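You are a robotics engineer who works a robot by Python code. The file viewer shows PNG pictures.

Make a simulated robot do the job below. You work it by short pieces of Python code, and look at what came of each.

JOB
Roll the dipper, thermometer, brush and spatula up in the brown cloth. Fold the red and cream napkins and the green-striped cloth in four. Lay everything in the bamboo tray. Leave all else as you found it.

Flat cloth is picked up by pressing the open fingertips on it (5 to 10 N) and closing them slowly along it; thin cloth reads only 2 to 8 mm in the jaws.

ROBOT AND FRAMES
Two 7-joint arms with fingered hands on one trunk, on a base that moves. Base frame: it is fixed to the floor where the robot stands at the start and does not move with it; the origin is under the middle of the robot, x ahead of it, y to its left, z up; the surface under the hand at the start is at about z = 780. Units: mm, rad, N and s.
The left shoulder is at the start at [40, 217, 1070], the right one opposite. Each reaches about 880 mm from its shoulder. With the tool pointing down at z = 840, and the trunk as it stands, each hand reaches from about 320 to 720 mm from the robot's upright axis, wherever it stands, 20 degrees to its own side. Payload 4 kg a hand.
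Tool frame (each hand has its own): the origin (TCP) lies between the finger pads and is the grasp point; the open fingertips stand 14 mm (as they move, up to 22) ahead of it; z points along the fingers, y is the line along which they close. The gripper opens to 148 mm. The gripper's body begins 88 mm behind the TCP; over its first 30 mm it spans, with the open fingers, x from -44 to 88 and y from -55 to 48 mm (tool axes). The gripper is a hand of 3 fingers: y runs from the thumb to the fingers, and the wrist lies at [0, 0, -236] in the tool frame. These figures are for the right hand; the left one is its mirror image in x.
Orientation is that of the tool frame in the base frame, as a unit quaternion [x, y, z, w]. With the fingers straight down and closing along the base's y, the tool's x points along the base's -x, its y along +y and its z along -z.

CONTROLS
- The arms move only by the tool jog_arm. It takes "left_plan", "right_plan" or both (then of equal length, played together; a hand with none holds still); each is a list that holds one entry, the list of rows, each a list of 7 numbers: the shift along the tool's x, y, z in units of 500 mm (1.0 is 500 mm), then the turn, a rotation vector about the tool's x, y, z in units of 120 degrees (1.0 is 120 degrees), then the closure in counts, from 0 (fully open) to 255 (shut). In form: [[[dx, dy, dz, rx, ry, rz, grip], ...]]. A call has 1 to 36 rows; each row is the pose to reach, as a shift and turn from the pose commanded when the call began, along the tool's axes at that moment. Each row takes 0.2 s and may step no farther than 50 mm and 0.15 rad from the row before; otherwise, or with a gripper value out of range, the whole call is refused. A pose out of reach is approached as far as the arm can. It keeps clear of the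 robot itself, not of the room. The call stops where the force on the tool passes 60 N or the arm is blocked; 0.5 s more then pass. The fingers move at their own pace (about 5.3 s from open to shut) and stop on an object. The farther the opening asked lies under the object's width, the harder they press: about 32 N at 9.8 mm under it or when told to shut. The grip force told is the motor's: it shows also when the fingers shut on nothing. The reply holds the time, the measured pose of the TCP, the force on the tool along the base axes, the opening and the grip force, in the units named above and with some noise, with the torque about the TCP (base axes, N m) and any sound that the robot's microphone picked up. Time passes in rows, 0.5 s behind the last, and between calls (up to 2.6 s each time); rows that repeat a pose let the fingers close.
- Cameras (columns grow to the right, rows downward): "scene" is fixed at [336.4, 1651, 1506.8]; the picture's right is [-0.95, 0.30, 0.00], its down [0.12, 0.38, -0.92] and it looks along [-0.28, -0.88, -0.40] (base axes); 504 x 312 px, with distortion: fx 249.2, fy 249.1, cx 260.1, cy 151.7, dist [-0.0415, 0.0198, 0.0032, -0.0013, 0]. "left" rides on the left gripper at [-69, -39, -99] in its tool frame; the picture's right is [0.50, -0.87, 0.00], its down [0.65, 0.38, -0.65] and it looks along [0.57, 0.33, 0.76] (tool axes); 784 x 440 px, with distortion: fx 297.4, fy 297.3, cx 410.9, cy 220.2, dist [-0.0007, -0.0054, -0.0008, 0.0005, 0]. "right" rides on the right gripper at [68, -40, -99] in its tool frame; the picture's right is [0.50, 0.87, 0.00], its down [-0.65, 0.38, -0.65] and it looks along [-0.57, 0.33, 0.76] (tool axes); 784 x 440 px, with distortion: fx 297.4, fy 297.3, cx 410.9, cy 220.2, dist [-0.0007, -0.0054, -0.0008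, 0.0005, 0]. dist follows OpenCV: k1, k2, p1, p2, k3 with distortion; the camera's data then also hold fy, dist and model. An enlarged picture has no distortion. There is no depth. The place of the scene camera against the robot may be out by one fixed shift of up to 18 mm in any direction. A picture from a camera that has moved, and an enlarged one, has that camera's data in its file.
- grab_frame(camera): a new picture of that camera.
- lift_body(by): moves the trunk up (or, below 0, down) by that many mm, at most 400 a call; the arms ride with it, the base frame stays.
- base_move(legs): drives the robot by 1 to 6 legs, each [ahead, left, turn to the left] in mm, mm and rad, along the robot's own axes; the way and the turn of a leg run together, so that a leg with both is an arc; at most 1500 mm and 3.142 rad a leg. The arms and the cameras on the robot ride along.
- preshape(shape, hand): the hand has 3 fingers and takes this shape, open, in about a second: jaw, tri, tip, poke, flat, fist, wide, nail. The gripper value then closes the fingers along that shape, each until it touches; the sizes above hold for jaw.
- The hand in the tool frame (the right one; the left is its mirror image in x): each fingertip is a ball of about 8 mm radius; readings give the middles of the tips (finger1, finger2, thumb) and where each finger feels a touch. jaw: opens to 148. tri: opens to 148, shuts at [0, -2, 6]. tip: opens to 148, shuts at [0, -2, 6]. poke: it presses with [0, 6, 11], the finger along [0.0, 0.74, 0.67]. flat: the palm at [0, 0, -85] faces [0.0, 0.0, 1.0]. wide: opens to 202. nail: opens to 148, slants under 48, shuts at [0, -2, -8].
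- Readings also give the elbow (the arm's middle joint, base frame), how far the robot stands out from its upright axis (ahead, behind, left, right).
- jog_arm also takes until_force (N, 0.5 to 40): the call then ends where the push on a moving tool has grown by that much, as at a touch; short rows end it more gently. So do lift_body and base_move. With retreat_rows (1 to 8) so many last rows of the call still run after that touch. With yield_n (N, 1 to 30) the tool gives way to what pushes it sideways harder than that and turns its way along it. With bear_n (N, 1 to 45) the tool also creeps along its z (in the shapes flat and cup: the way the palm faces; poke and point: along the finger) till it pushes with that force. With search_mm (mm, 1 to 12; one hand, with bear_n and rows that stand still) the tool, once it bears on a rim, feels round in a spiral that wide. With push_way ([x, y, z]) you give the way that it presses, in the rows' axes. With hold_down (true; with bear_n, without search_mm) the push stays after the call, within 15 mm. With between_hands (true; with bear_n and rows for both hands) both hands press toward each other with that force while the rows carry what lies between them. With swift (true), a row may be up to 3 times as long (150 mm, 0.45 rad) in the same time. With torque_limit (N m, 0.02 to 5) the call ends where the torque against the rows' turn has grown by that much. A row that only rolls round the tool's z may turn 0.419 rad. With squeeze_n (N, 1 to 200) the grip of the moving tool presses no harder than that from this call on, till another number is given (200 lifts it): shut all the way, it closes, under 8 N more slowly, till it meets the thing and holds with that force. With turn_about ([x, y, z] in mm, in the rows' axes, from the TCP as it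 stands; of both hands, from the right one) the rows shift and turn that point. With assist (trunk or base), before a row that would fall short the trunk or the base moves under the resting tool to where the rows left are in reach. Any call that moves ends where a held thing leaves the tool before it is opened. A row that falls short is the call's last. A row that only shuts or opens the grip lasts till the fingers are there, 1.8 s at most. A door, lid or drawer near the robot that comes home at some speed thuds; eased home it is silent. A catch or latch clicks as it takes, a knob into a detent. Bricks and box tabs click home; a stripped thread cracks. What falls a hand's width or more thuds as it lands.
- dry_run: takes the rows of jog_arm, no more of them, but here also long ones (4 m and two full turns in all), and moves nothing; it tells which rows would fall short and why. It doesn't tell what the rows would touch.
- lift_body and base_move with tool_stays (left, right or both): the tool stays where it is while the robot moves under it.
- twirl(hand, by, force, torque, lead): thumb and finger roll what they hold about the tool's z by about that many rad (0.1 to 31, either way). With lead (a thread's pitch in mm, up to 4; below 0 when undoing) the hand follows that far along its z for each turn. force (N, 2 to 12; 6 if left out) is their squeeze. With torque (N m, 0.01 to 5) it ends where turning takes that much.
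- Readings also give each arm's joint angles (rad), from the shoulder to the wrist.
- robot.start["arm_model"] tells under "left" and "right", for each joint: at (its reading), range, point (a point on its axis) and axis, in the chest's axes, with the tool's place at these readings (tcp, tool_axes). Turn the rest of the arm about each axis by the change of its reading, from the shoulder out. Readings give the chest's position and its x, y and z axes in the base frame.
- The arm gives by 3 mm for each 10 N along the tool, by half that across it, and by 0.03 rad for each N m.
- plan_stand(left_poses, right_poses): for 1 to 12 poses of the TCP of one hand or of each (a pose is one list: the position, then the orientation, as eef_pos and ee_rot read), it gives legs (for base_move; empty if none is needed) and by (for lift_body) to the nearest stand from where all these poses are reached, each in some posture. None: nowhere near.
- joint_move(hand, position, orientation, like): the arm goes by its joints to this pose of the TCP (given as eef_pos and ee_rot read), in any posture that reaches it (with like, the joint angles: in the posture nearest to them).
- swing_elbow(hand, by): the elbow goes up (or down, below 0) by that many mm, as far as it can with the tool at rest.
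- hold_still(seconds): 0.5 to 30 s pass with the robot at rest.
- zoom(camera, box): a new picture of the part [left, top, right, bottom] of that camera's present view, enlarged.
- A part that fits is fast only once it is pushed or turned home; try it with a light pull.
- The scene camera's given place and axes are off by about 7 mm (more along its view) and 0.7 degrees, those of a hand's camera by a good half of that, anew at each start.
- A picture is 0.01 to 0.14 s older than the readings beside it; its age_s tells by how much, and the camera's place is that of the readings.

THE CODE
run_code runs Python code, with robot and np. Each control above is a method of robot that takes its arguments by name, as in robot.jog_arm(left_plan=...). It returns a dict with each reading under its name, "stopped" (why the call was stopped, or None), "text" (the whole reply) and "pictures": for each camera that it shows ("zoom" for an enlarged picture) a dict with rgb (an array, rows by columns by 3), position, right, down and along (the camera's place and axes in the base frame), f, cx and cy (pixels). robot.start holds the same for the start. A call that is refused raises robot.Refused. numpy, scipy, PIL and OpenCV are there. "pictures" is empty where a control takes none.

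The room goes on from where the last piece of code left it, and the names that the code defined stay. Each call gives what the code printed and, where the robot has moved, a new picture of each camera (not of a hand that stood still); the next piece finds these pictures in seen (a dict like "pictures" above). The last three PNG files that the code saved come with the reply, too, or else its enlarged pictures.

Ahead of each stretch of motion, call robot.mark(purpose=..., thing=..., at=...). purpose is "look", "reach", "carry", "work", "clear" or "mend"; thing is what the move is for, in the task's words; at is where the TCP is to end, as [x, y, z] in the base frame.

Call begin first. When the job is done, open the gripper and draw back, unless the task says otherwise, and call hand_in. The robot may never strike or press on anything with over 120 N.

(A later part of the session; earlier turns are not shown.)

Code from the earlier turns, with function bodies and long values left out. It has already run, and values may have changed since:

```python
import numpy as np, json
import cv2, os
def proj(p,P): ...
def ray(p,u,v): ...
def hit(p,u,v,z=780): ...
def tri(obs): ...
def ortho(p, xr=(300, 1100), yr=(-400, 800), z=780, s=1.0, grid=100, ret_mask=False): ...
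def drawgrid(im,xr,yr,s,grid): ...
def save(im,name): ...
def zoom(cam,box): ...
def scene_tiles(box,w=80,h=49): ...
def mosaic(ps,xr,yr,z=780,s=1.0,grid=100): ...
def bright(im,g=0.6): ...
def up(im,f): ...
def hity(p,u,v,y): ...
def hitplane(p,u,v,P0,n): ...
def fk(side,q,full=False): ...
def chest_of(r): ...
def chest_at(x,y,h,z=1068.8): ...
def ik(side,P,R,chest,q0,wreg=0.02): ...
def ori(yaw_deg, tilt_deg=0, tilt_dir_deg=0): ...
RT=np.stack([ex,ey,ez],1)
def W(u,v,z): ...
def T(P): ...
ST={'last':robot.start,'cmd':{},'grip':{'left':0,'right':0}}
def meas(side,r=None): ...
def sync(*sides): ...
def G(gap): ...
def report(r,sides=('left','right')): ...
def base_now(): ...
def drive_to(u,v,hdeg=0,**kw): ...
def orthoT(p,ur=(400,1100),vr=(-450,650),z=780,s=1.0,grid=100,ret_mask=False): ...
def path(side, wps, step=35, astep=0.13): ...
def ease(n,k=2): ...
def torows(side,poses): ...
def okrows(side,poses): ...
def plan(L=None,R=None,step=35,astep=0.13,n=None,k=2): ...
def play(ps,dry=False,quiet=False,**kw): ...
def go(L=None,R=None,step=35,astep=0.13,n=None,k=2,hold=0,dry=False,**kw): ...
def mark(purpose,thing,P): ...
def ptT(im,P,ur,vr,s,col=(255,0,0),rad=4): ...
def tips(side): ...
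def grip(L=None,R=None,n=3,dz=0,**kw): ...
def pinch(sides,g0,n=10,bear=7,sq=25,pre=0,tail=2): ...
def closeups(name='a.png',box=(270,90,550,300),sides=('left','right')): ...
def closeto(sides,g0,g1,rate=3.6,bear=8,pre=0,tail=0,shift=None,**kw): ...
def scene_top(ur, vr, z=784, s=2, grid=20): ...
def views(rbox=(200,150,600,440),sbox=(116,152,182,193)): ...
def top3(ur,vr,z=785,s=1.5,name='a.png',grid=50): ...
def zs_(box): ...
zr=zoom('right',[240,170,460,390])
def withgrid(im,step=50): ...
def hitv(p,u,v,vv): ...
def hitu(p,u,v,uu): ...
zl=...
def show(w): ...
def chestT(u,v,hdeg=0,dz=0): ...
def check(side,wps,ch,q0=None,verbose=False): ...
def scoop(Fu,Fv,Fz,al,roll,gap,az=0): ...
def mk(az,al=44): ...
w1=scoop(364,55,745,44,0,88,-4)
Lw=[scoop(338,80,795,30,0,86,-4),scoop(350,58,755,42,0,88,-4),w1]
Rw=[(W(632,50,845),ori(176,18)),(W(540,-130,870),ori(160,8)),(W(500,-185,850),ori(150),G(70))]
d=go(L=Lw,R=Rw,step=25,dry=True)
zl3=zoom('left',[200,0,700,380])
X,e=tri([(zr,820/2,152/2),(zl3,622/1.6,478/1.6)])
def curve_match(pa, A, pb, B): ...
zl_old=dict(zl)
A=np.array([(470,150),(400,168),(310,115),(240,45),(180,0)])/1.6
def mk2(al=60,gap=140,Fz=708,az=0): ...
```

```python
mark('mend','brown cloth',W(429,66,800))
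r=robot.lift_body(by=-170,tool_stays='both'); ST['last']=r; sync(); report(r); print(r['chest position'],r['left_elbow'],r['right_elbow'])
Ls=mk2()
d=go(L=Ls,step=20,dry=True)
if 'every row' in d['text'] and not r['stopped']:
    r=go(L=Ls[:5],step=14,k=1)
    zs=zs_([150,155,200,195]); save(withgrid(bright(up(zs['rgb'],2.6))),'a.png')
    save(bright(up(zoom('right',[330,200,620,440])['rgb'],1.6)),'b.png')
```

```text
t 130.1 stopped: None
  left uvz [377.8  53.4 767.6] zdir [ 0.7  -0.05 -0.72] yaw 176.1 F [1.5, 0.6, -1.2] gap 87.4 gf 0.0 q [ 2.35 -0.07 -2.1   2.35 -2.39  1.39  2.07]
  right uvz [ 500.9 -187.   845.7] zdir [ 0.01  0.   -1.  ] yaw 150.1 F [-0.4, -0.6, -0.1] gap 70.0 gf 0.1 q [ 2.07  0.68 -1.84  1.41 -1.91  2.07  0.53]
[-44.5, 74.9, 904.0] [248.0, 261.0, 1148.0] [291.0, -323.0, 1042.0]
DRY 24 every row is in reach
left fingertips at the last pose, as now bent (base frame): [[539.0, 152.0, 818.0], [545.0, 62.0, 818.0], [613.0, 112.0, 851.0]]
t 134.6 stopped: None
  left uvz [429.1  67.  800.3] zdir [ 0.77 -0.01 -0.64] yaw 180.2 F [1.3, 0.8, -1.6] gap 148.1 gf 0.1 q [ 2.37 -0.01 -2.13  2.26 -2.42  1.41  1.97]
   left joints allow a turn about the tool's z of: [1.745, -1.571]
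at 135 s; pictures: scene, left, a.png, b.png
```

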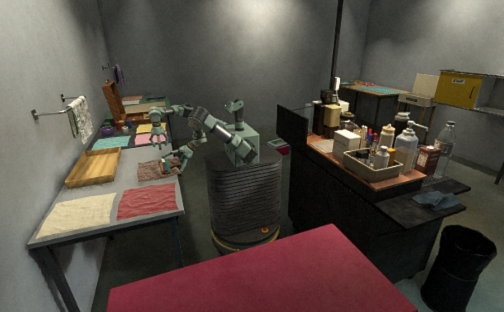

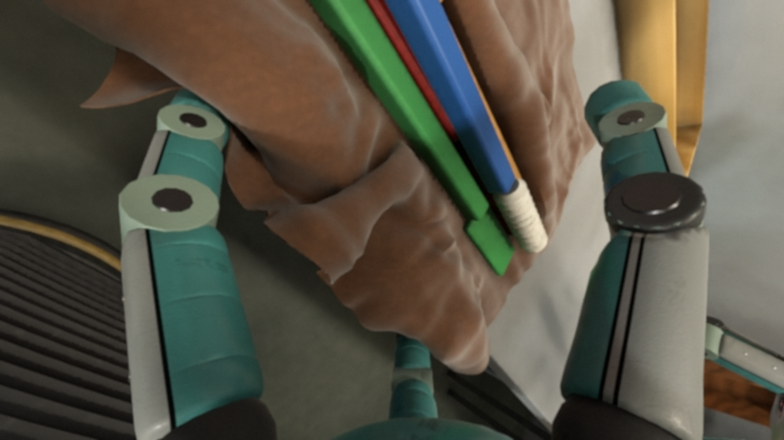

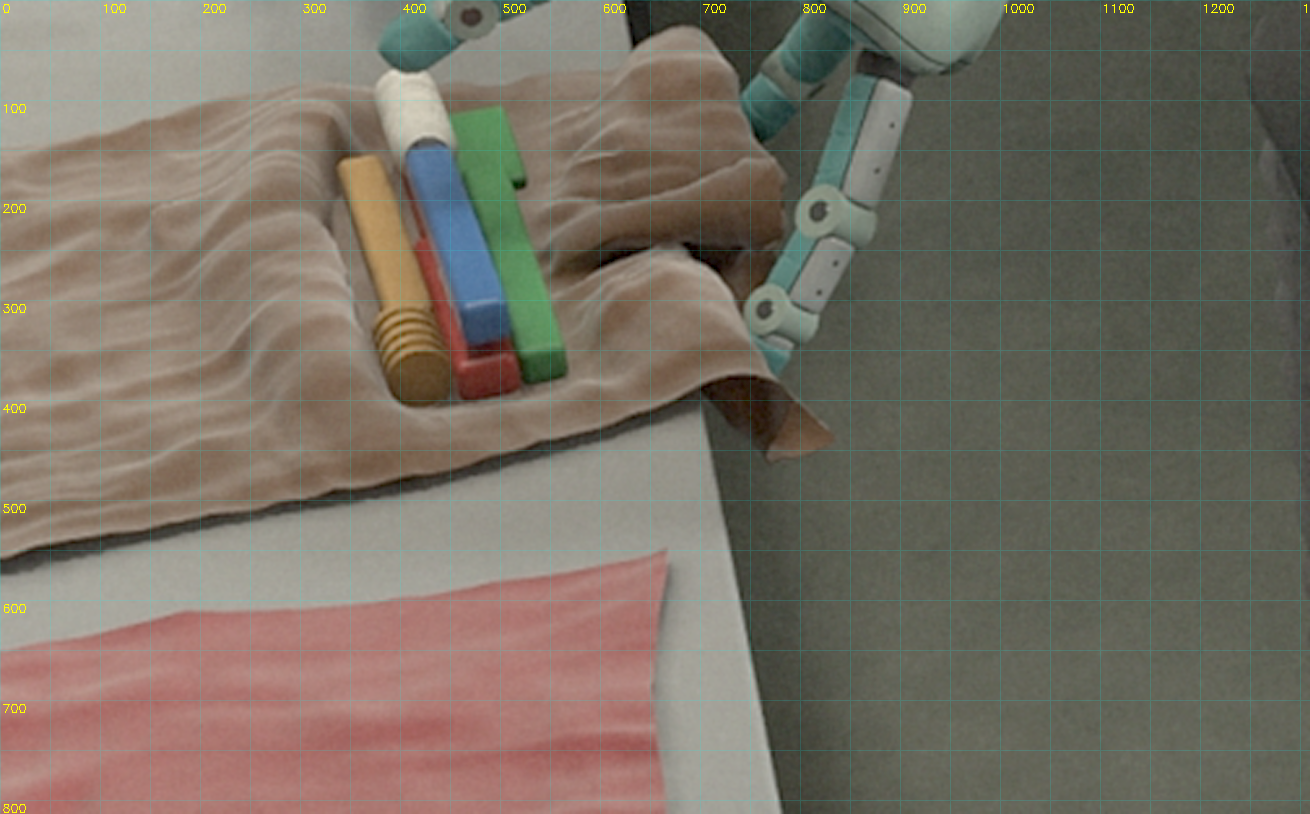

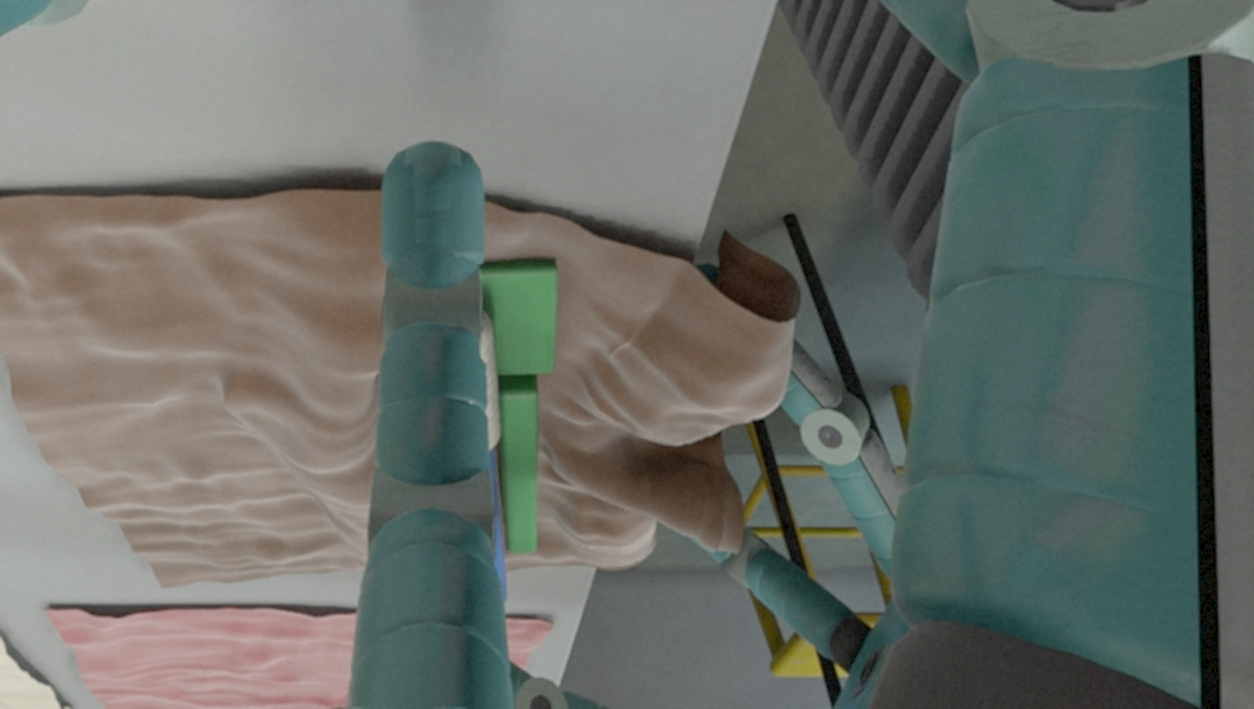

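```python
save(bright(up(zoom('left',[60,0,380,280])['rgb'],1.7)),'a.png')
save(bright(up(zoom('left',[280,200,560,420])['rgb'],1.7)),'b.png')
zs=zs_([166,158,190,182]); im=bright(up(zs['rgb'],2.6))
for t in tips('left'):
    uv=proj(zs,t)*2.6; cv2.circle(im,(int(uv[0]),int(uv[1])),30,(255,0,0),1)
save(im,'c.png')
```

```text
at 135 s; pictures: a.png, b.png, c.png
```

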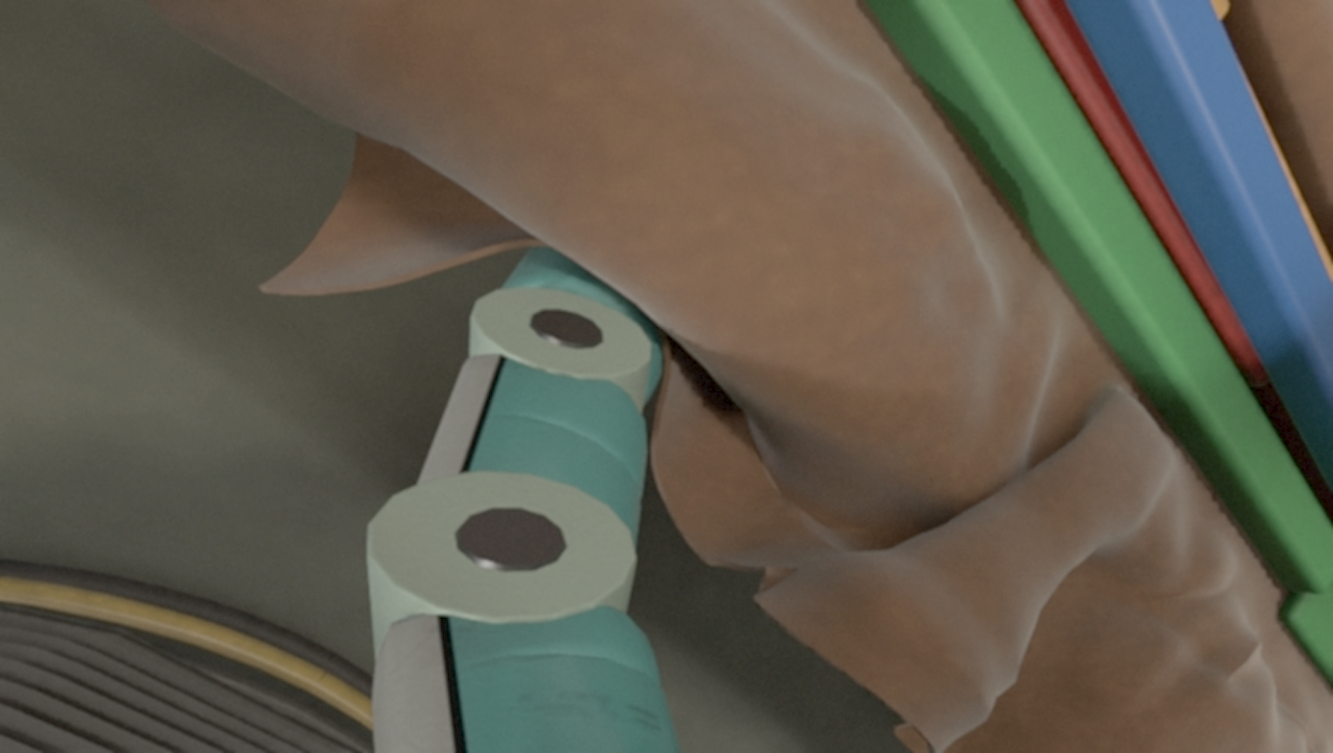

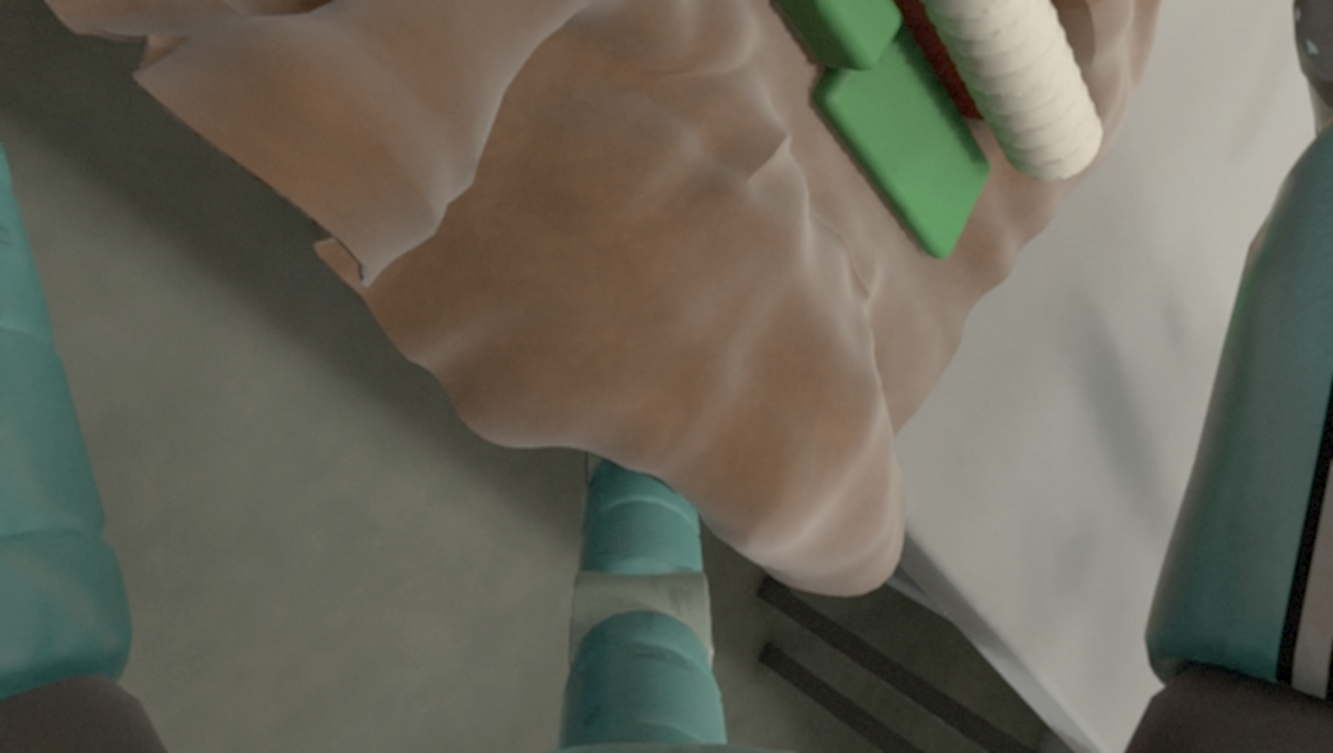

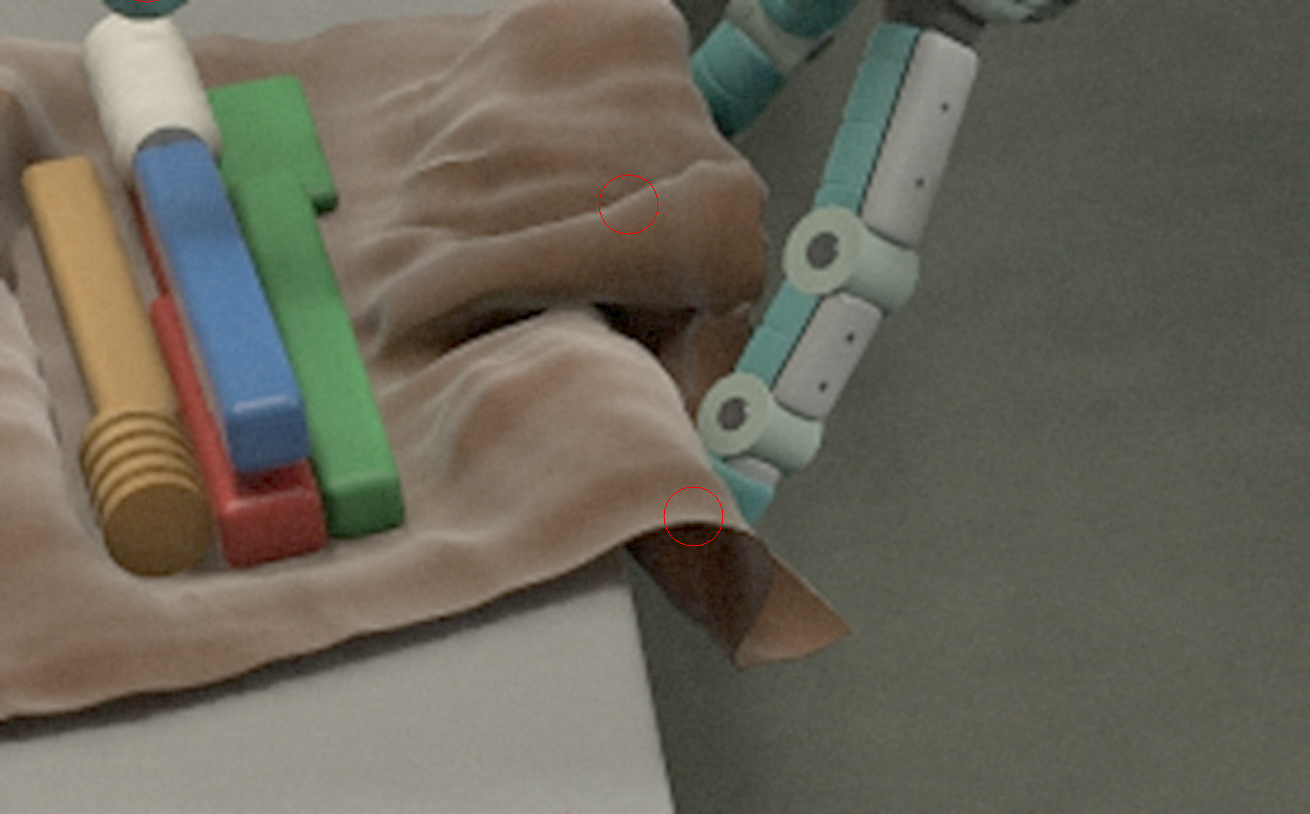

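```python
mark('work','brown cloth',W(481,70,856))
r=go(L=[scoop(406,69,790,45,0,148),scoop(416,71,812,41,0,148),scoop(448,72,826,36,0,148)],step=12,k=1)
def v2(sbox=(145,150,195,190),rbox=(300,200,620,440)):
    zs=zs_(list(sbox)); save(withgrid(bright(up(zs['rgb'],2.6))),'a.png')
    save(bright(up(zoom('right',rbox)['rgb'],1.6)),'b.png')
v2()
```

```text
t 136.8 stopped: None
  left uvz [477.6  73.1 854.3] zdir [ 0.59  0.   -0.81] yaw 180.0 F [1.0, 0.3, -0.7] gap 148.1 gf 0.0 q [ 2.38  0.14 -2.07  1.9  -1.9   1.26  1.36]
   left joints allow a turn about the tool's z of: [4.363, -2.269]
at 137 s; pictures: scene, left, a.png, b.png
```

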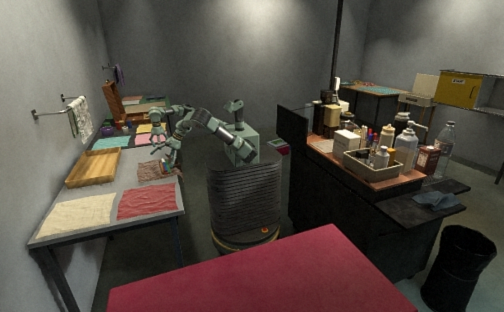

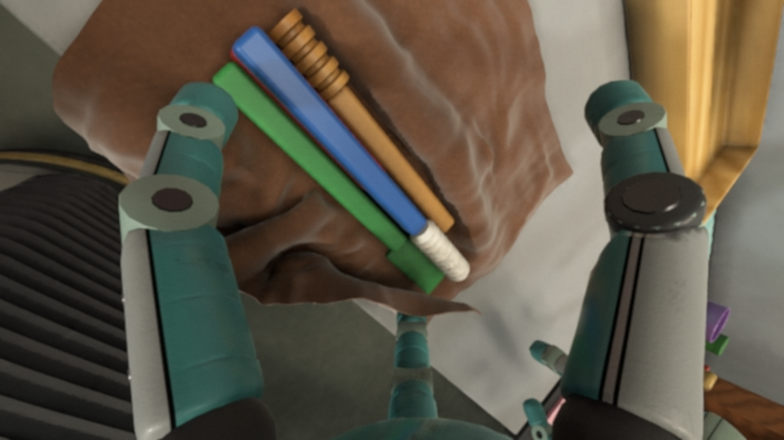

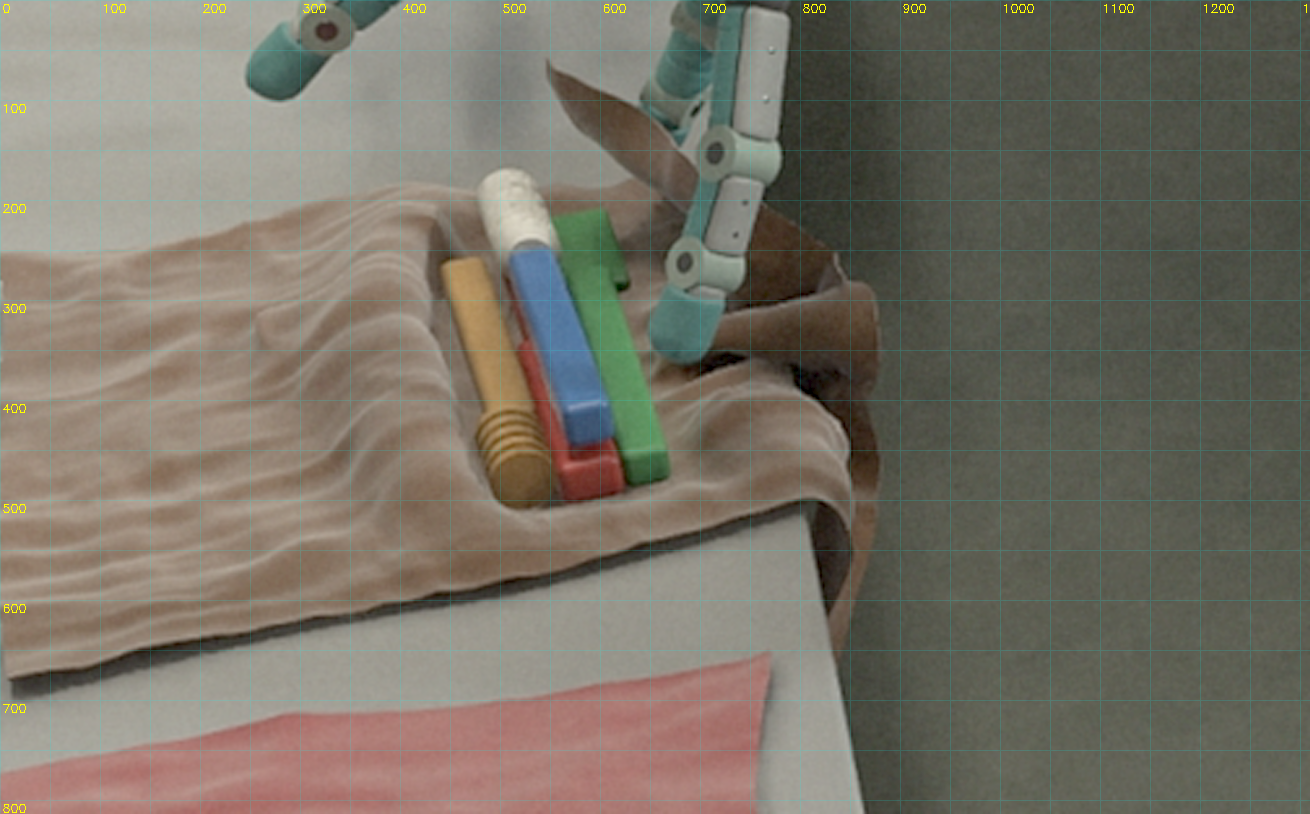

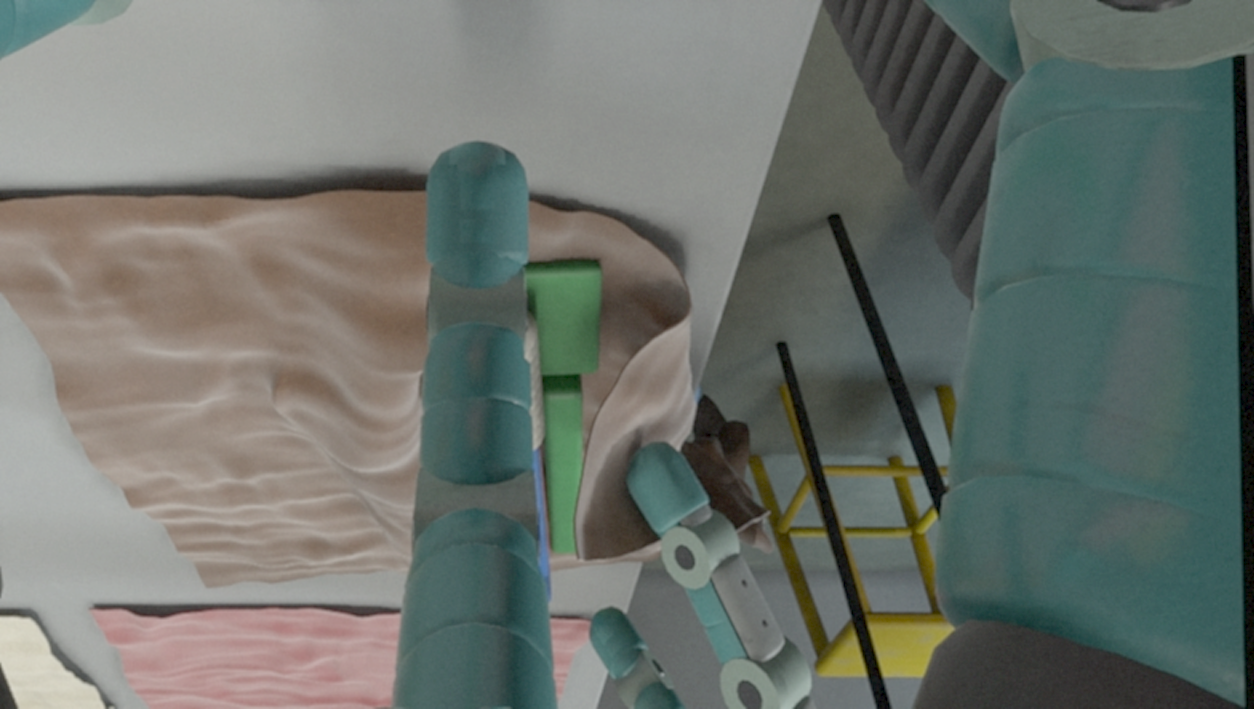

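```python
zs=zs_([145,150,195,190]); zr=zoom('right',(300,200,620,440)); pl=robot.grab_frame(camera='left')['pictures']['left']
X,e=tri([(zs,548/2.6,60/2.6),(zr,580/1.6,558/1.6),(pl,482,313)]);print('right corner',T(X),np.round(e,1))
print('near edge');
for o in curve_match(pl,[(440,314),(400,309),(350,300),(300,303),(260,303)],zs,np.array([(548,60),(585,90),(640,110),(690,150),(760,205),(830,250),(875,290)])/2.6): print(o)
print('side edge')
for o in curve_match(zr,np.array([(583,480),(600,410),(640,350),(690,312),(680,260),(620,220)])/1.6,zs,np.array([(548,60),(560,110),(600,150),(660,185),(680,200),(640,182),(560,185)])/2.6): print(o)
print([T(t).round(0) for t in tips('left')])
zs2=zs_([166,160,190,190]); save(withgrid(bright(up(zs2['rgb'],2.6))),'a.png')
save(bright(up(zoom('left',[0,20,330,330])['rgb'],1.7)),'b.png')
```

```text
right corner [474.28 -12.64 855.46] [1.1 0.3 0.9]
near edge
(array([457.,  -7., 839.]), np.float64(0.1))
(array([442.,  18., 836.]), np.float64(0.0))
(array([427.,  40., 827.]), np.float64(0.1))
(array([405.,  48., 806.]), np.float64(0.1))
(array([387.,  55., 787.]), np.float64(0.6))
side edge
(array([471.,  -9., 834.]), np.float64(0.0))
(array([466., -23., 820.]), np.float64(0.0))
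(array([452., -25., 801.]), np.float64(0.0))
(array([439., -31., 792.]), np.float64(2.7))
(array([441., -46., 784.]), np.float64(0.6))
(array([463., -76., 792.]), np.float64(0.0))
[array([448., 144., 826.]), array([448.,   2., 825.]), array([548.,  73., 898.])]
at 140 s; pictures: a.png, b.png
```

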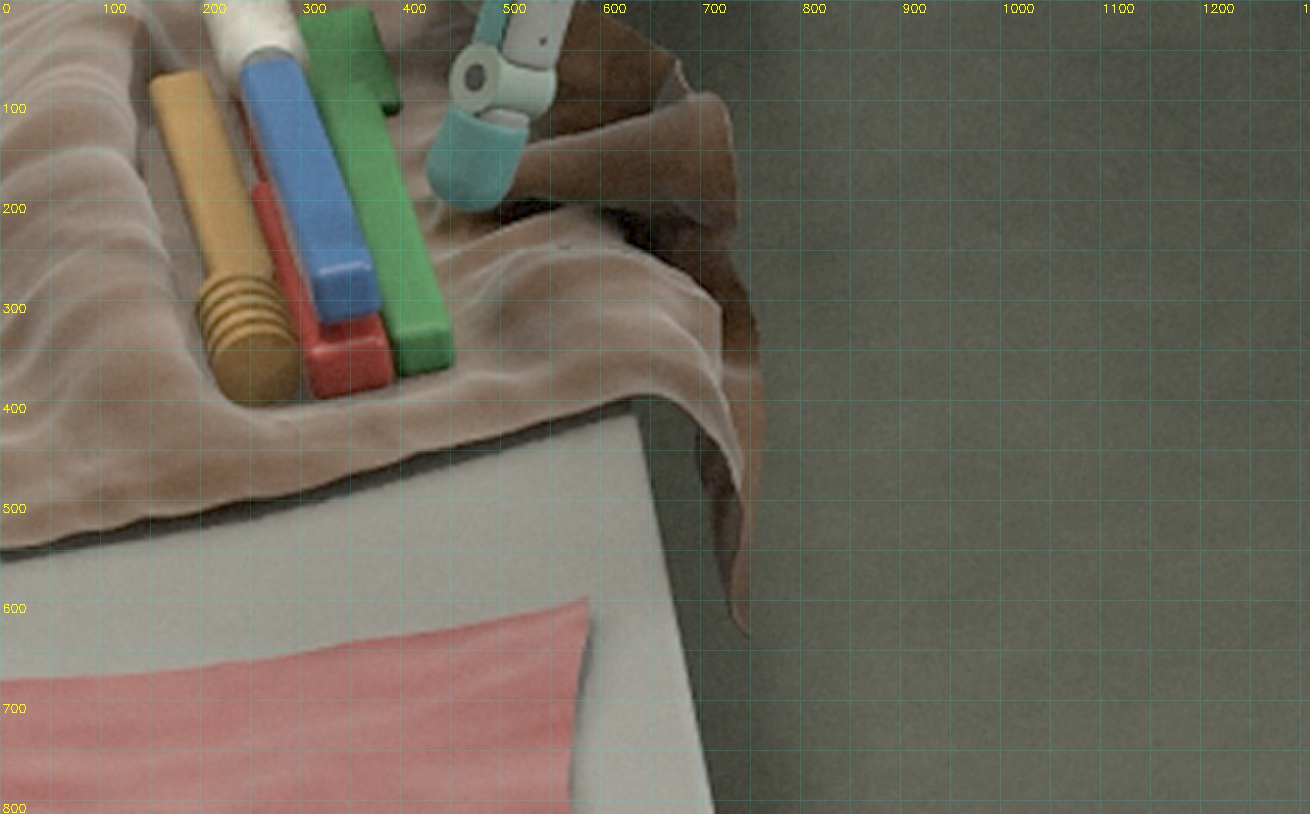

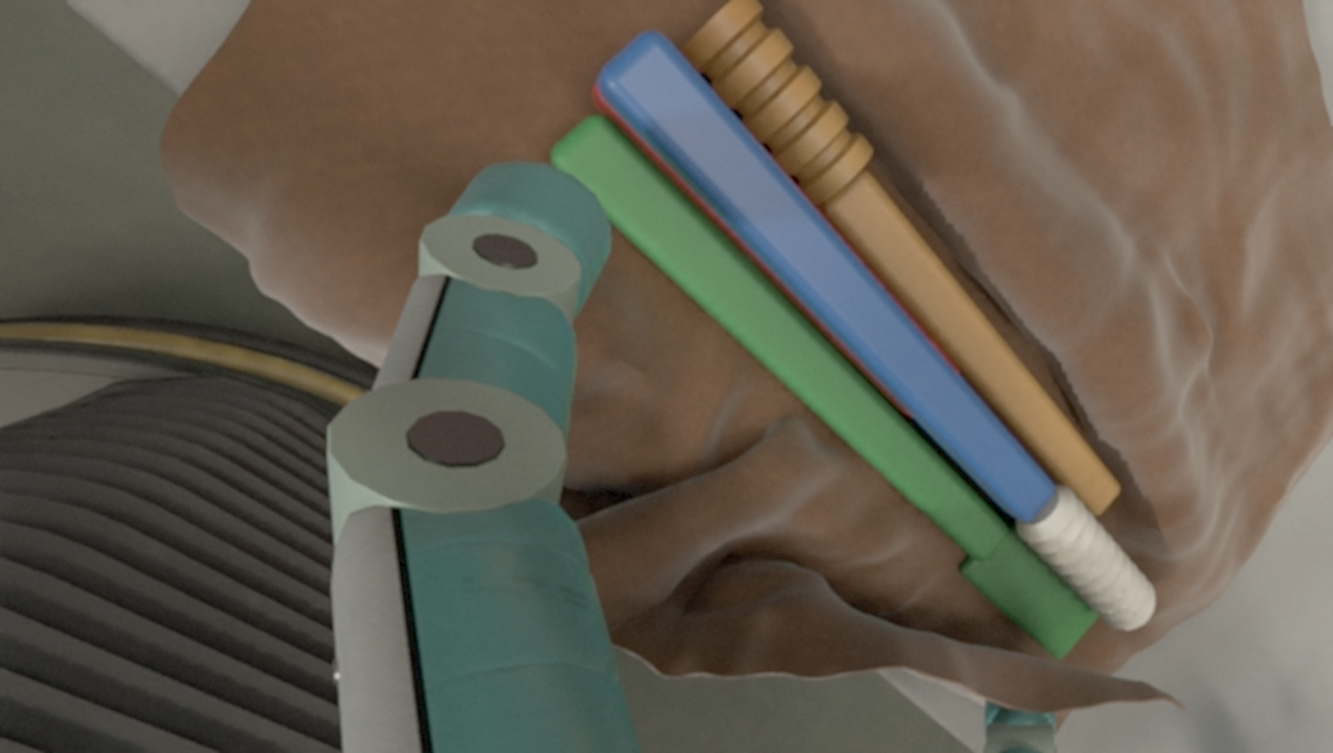

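```python
def frame(a,y):
    a=RT@np.array(a,float); a/=np.linalg.norm(a); y=RT@np.array(y,float); y-=a*(y@a); y/=np.linalg.norm(y); return np.stack([np.cross(y,a),y,a],1)
Rr=frame([-0.52,0.36,-0.77],[-0.78,-0.47,0.42])
C=W(467,-11,839); Pc=C-6*Rr[:,2]+2*Rr[:,1]
Rw=[(W(515,-110,885),frame([-0.3,0.2,-0.93],[-0.97,-0.1,0.2]),G(48)),(Pc-45*Rr[:,2],Rr,G(36)),(Pc,Rr,G(36))]
show(Rw[-1])
mark('reach','brown cloth',Pc)
d=go(R=Rw,step=22,dry=True)
if 'every row' in d['text']:
    r=go(R=Rw,step=20)
    zs=zs_([150,145,190,180]); save(bright(up(zs['rgb'],2.6)),'a.png')
    save(bright(np.hstack([zoom('right',(250,60,570,320))['rgb'],zoom('left',(380,220,620,420))['rgb']])),'b.png')
```

```text
TCP [468. -14. 844.] tips [array([450.,   1., 856.]), array([459., -36., 832.]), array([487.,  -0., 831.])] wrist [ 592.  -99. 1027.]
DRY 14 every row is in reach
right fingertips at the last pose, as now bent (base frame): [[457.0, -20.0, 826.0], [438.0, 40.0, 866.0], [499.0, 42.0, 823.0]]
t 143.8 stopped: None
  right uvz [468.5 -14.5 842.6] zdir [-0.52  0.36 -0.77] yaw 207.6 F [-0.5, 0.4, -1.2] gap 35.6 gf 0.1 q [ 1.88  0.32 -1.83  0.92 -1.47  2.37 -0.57]
   right joints allow a turn about the tool's z of: [3.665, -2.269]
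at 144 s; pictures: scene, right, a.png, b.png
```

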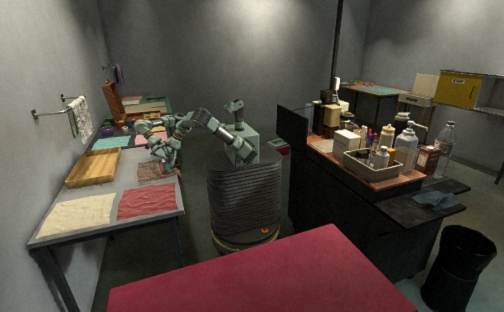

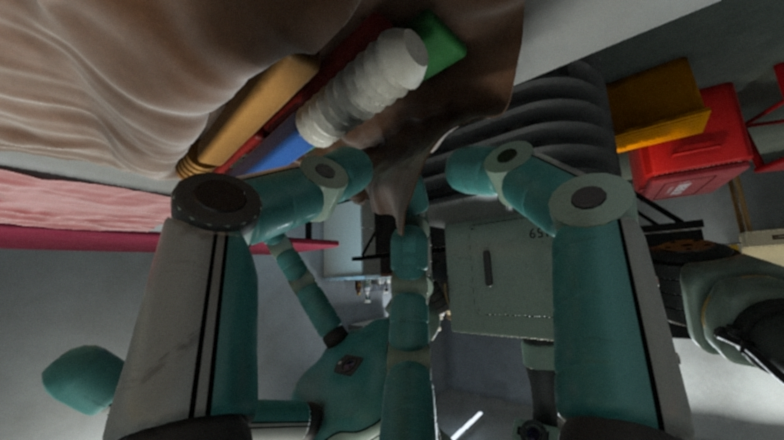

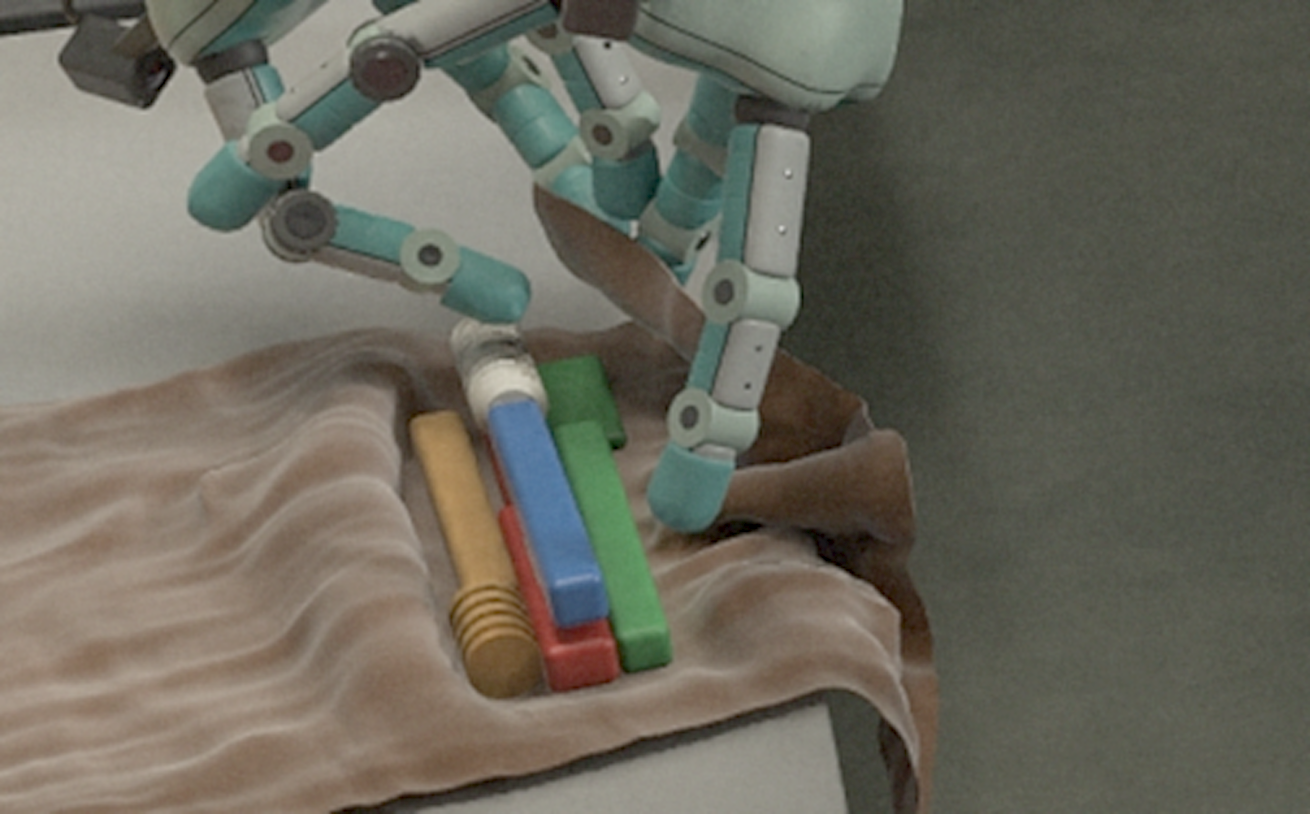

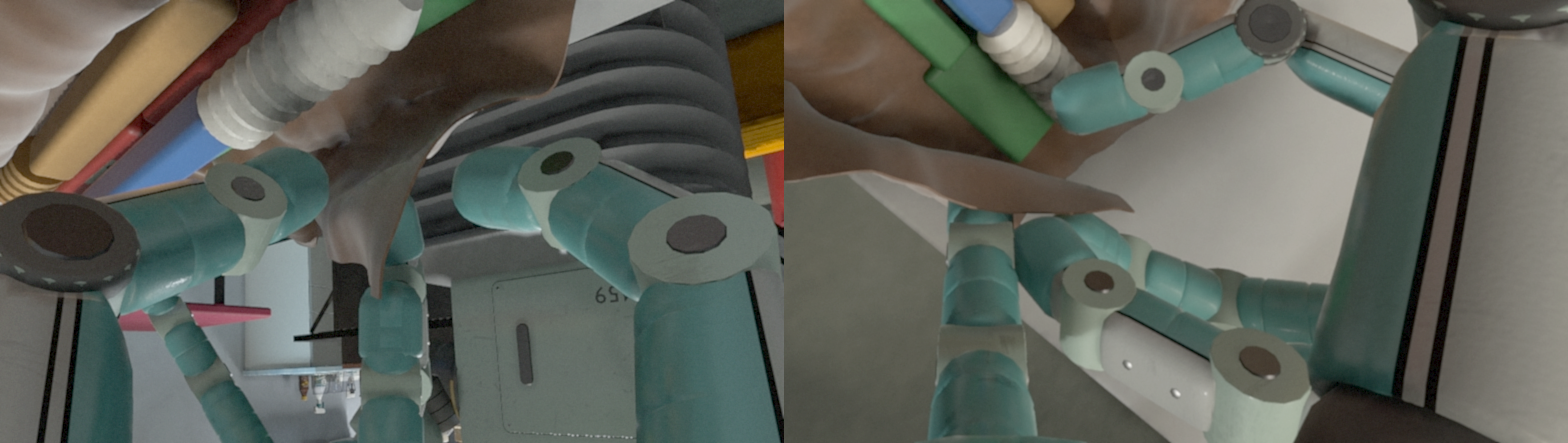

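```python
mark('work','brown cloth',Pc)
r=grip(R=255,n=2,squeeze_n=6)
print(r['right_fingertips'])
save(bright(np.hstack([zoom('right',(250,60,570,320))['rgb'],zoom('left',(380,220,620,420))['rgb']])),'b.png')
```

```text
t 146.3 stopped: None
  right uvz [468.5 -14.6 842.5] zdir [-0.52  0.36 -0.77] yaw 207.6 F [-0.5, 0.2, -1.1] gap 0.0 gf 6.7 q [ 1.88  0.32 -1.83  0.92 -1.47  2.37 -0.57]
   left_mean force: [0.94, 0.0, -0.78] | right_mean force: [-0.5, 0.36, -1.05] | right joints allow a turn about the tool's z of: [3.665, -2.269]
[[4.9, 5.4, 7.2], [-6.2, 5.7, 7.0], [0.2, -8.5, 8.1]]
at 146 s; pictures: scene, right, b.png
```

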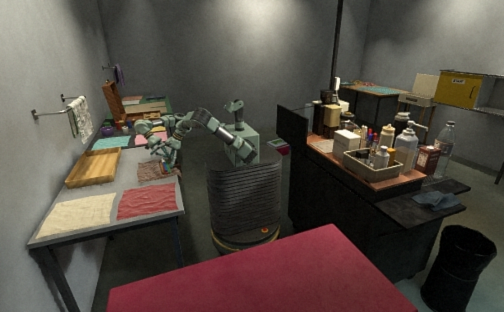

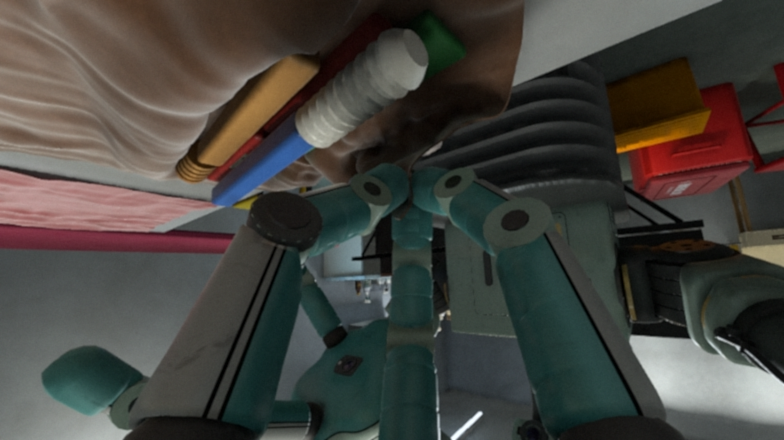

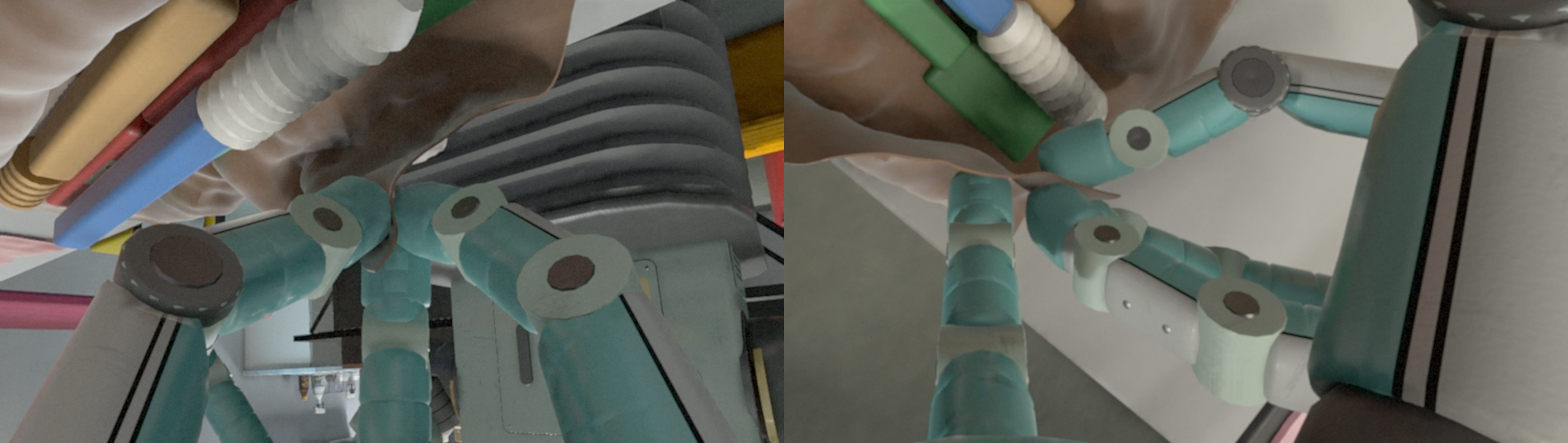

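```python
Rr2=frame([-0.36,0.28,-0.89],[-0.90,-0.25,0.30]); Rr3=frame([-0.28,0.25,-0.93],[-0.96,-0.08,0.27])
mark('work','brown cloth',W(515,-52,838))
Rw=[(W(484,-36,852),Rr2),(W(515,-52,840),Rr3)]
Lw=[scoop(425,95,842,36,0,140),(W(420,175,880),ori(185,20),G(90))]
d=go(R=Rw,L=Lw,step=14,dry=True)
if 'every row' in d['text']:
    r=go(R=Rw,L=Lw,step=16,squeeze_n=12)
    print(r['right_fingertips'])
    zs=zs_([148,148,192,188]); save(withgrid(bright(up(zs['rgb'],2.6))),'a.png')
    zl=zoom('left',(330,0,720,380)); save(withgrid(bright(up(zl['rgb'],1.8))),'b.png')
```

```text
DRY 13 every row is in reach
left fingertips at the last pose, as now bent (base frame): [[360.0, 269.0, 858.0], [381.0, 129.0, 862.0], [485.0, 218.0, 902.0]]
right fingertips at the last pose, as now bent (base frame): [[510.0, -19.0, 831.0], [510.0, -9.0, 835.0], [522.0, -13.0, 829.0]]
t 150.0 stopped: None
  left uvz [420.1 176.7 879.3] zdir [ 0.34 -0.   -0.94] yaw 185.3 F [0.5, -0.6, -0.4] gap 89.9 gf 0.1 q [ 2.46  0.44 -2.04  1.98 -1.6   1.42  1.03]
  right uvz [514.5 -52.3 838. ] zdir [-0.28  0.25 -0.93] yaw 184.8 F [-0.8, 0.9, -0.8] gap 0.0 gf 11.9 q [ 1.95  0.35 -1.85  0.95 -1.59  2.18 -0.19]
   left joints allow a turn about the tool's z of: [4.014, -1.92] | right joints allow a turn about the tool's z of: [3.142, -2.793]
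[[4.9, 5.4, 7.2], [-5.2, 4.9, 7.3], [0.0, -7.7, 7.2]]
at 150 s; pictures: scene, right, left, a.png, b.png
```

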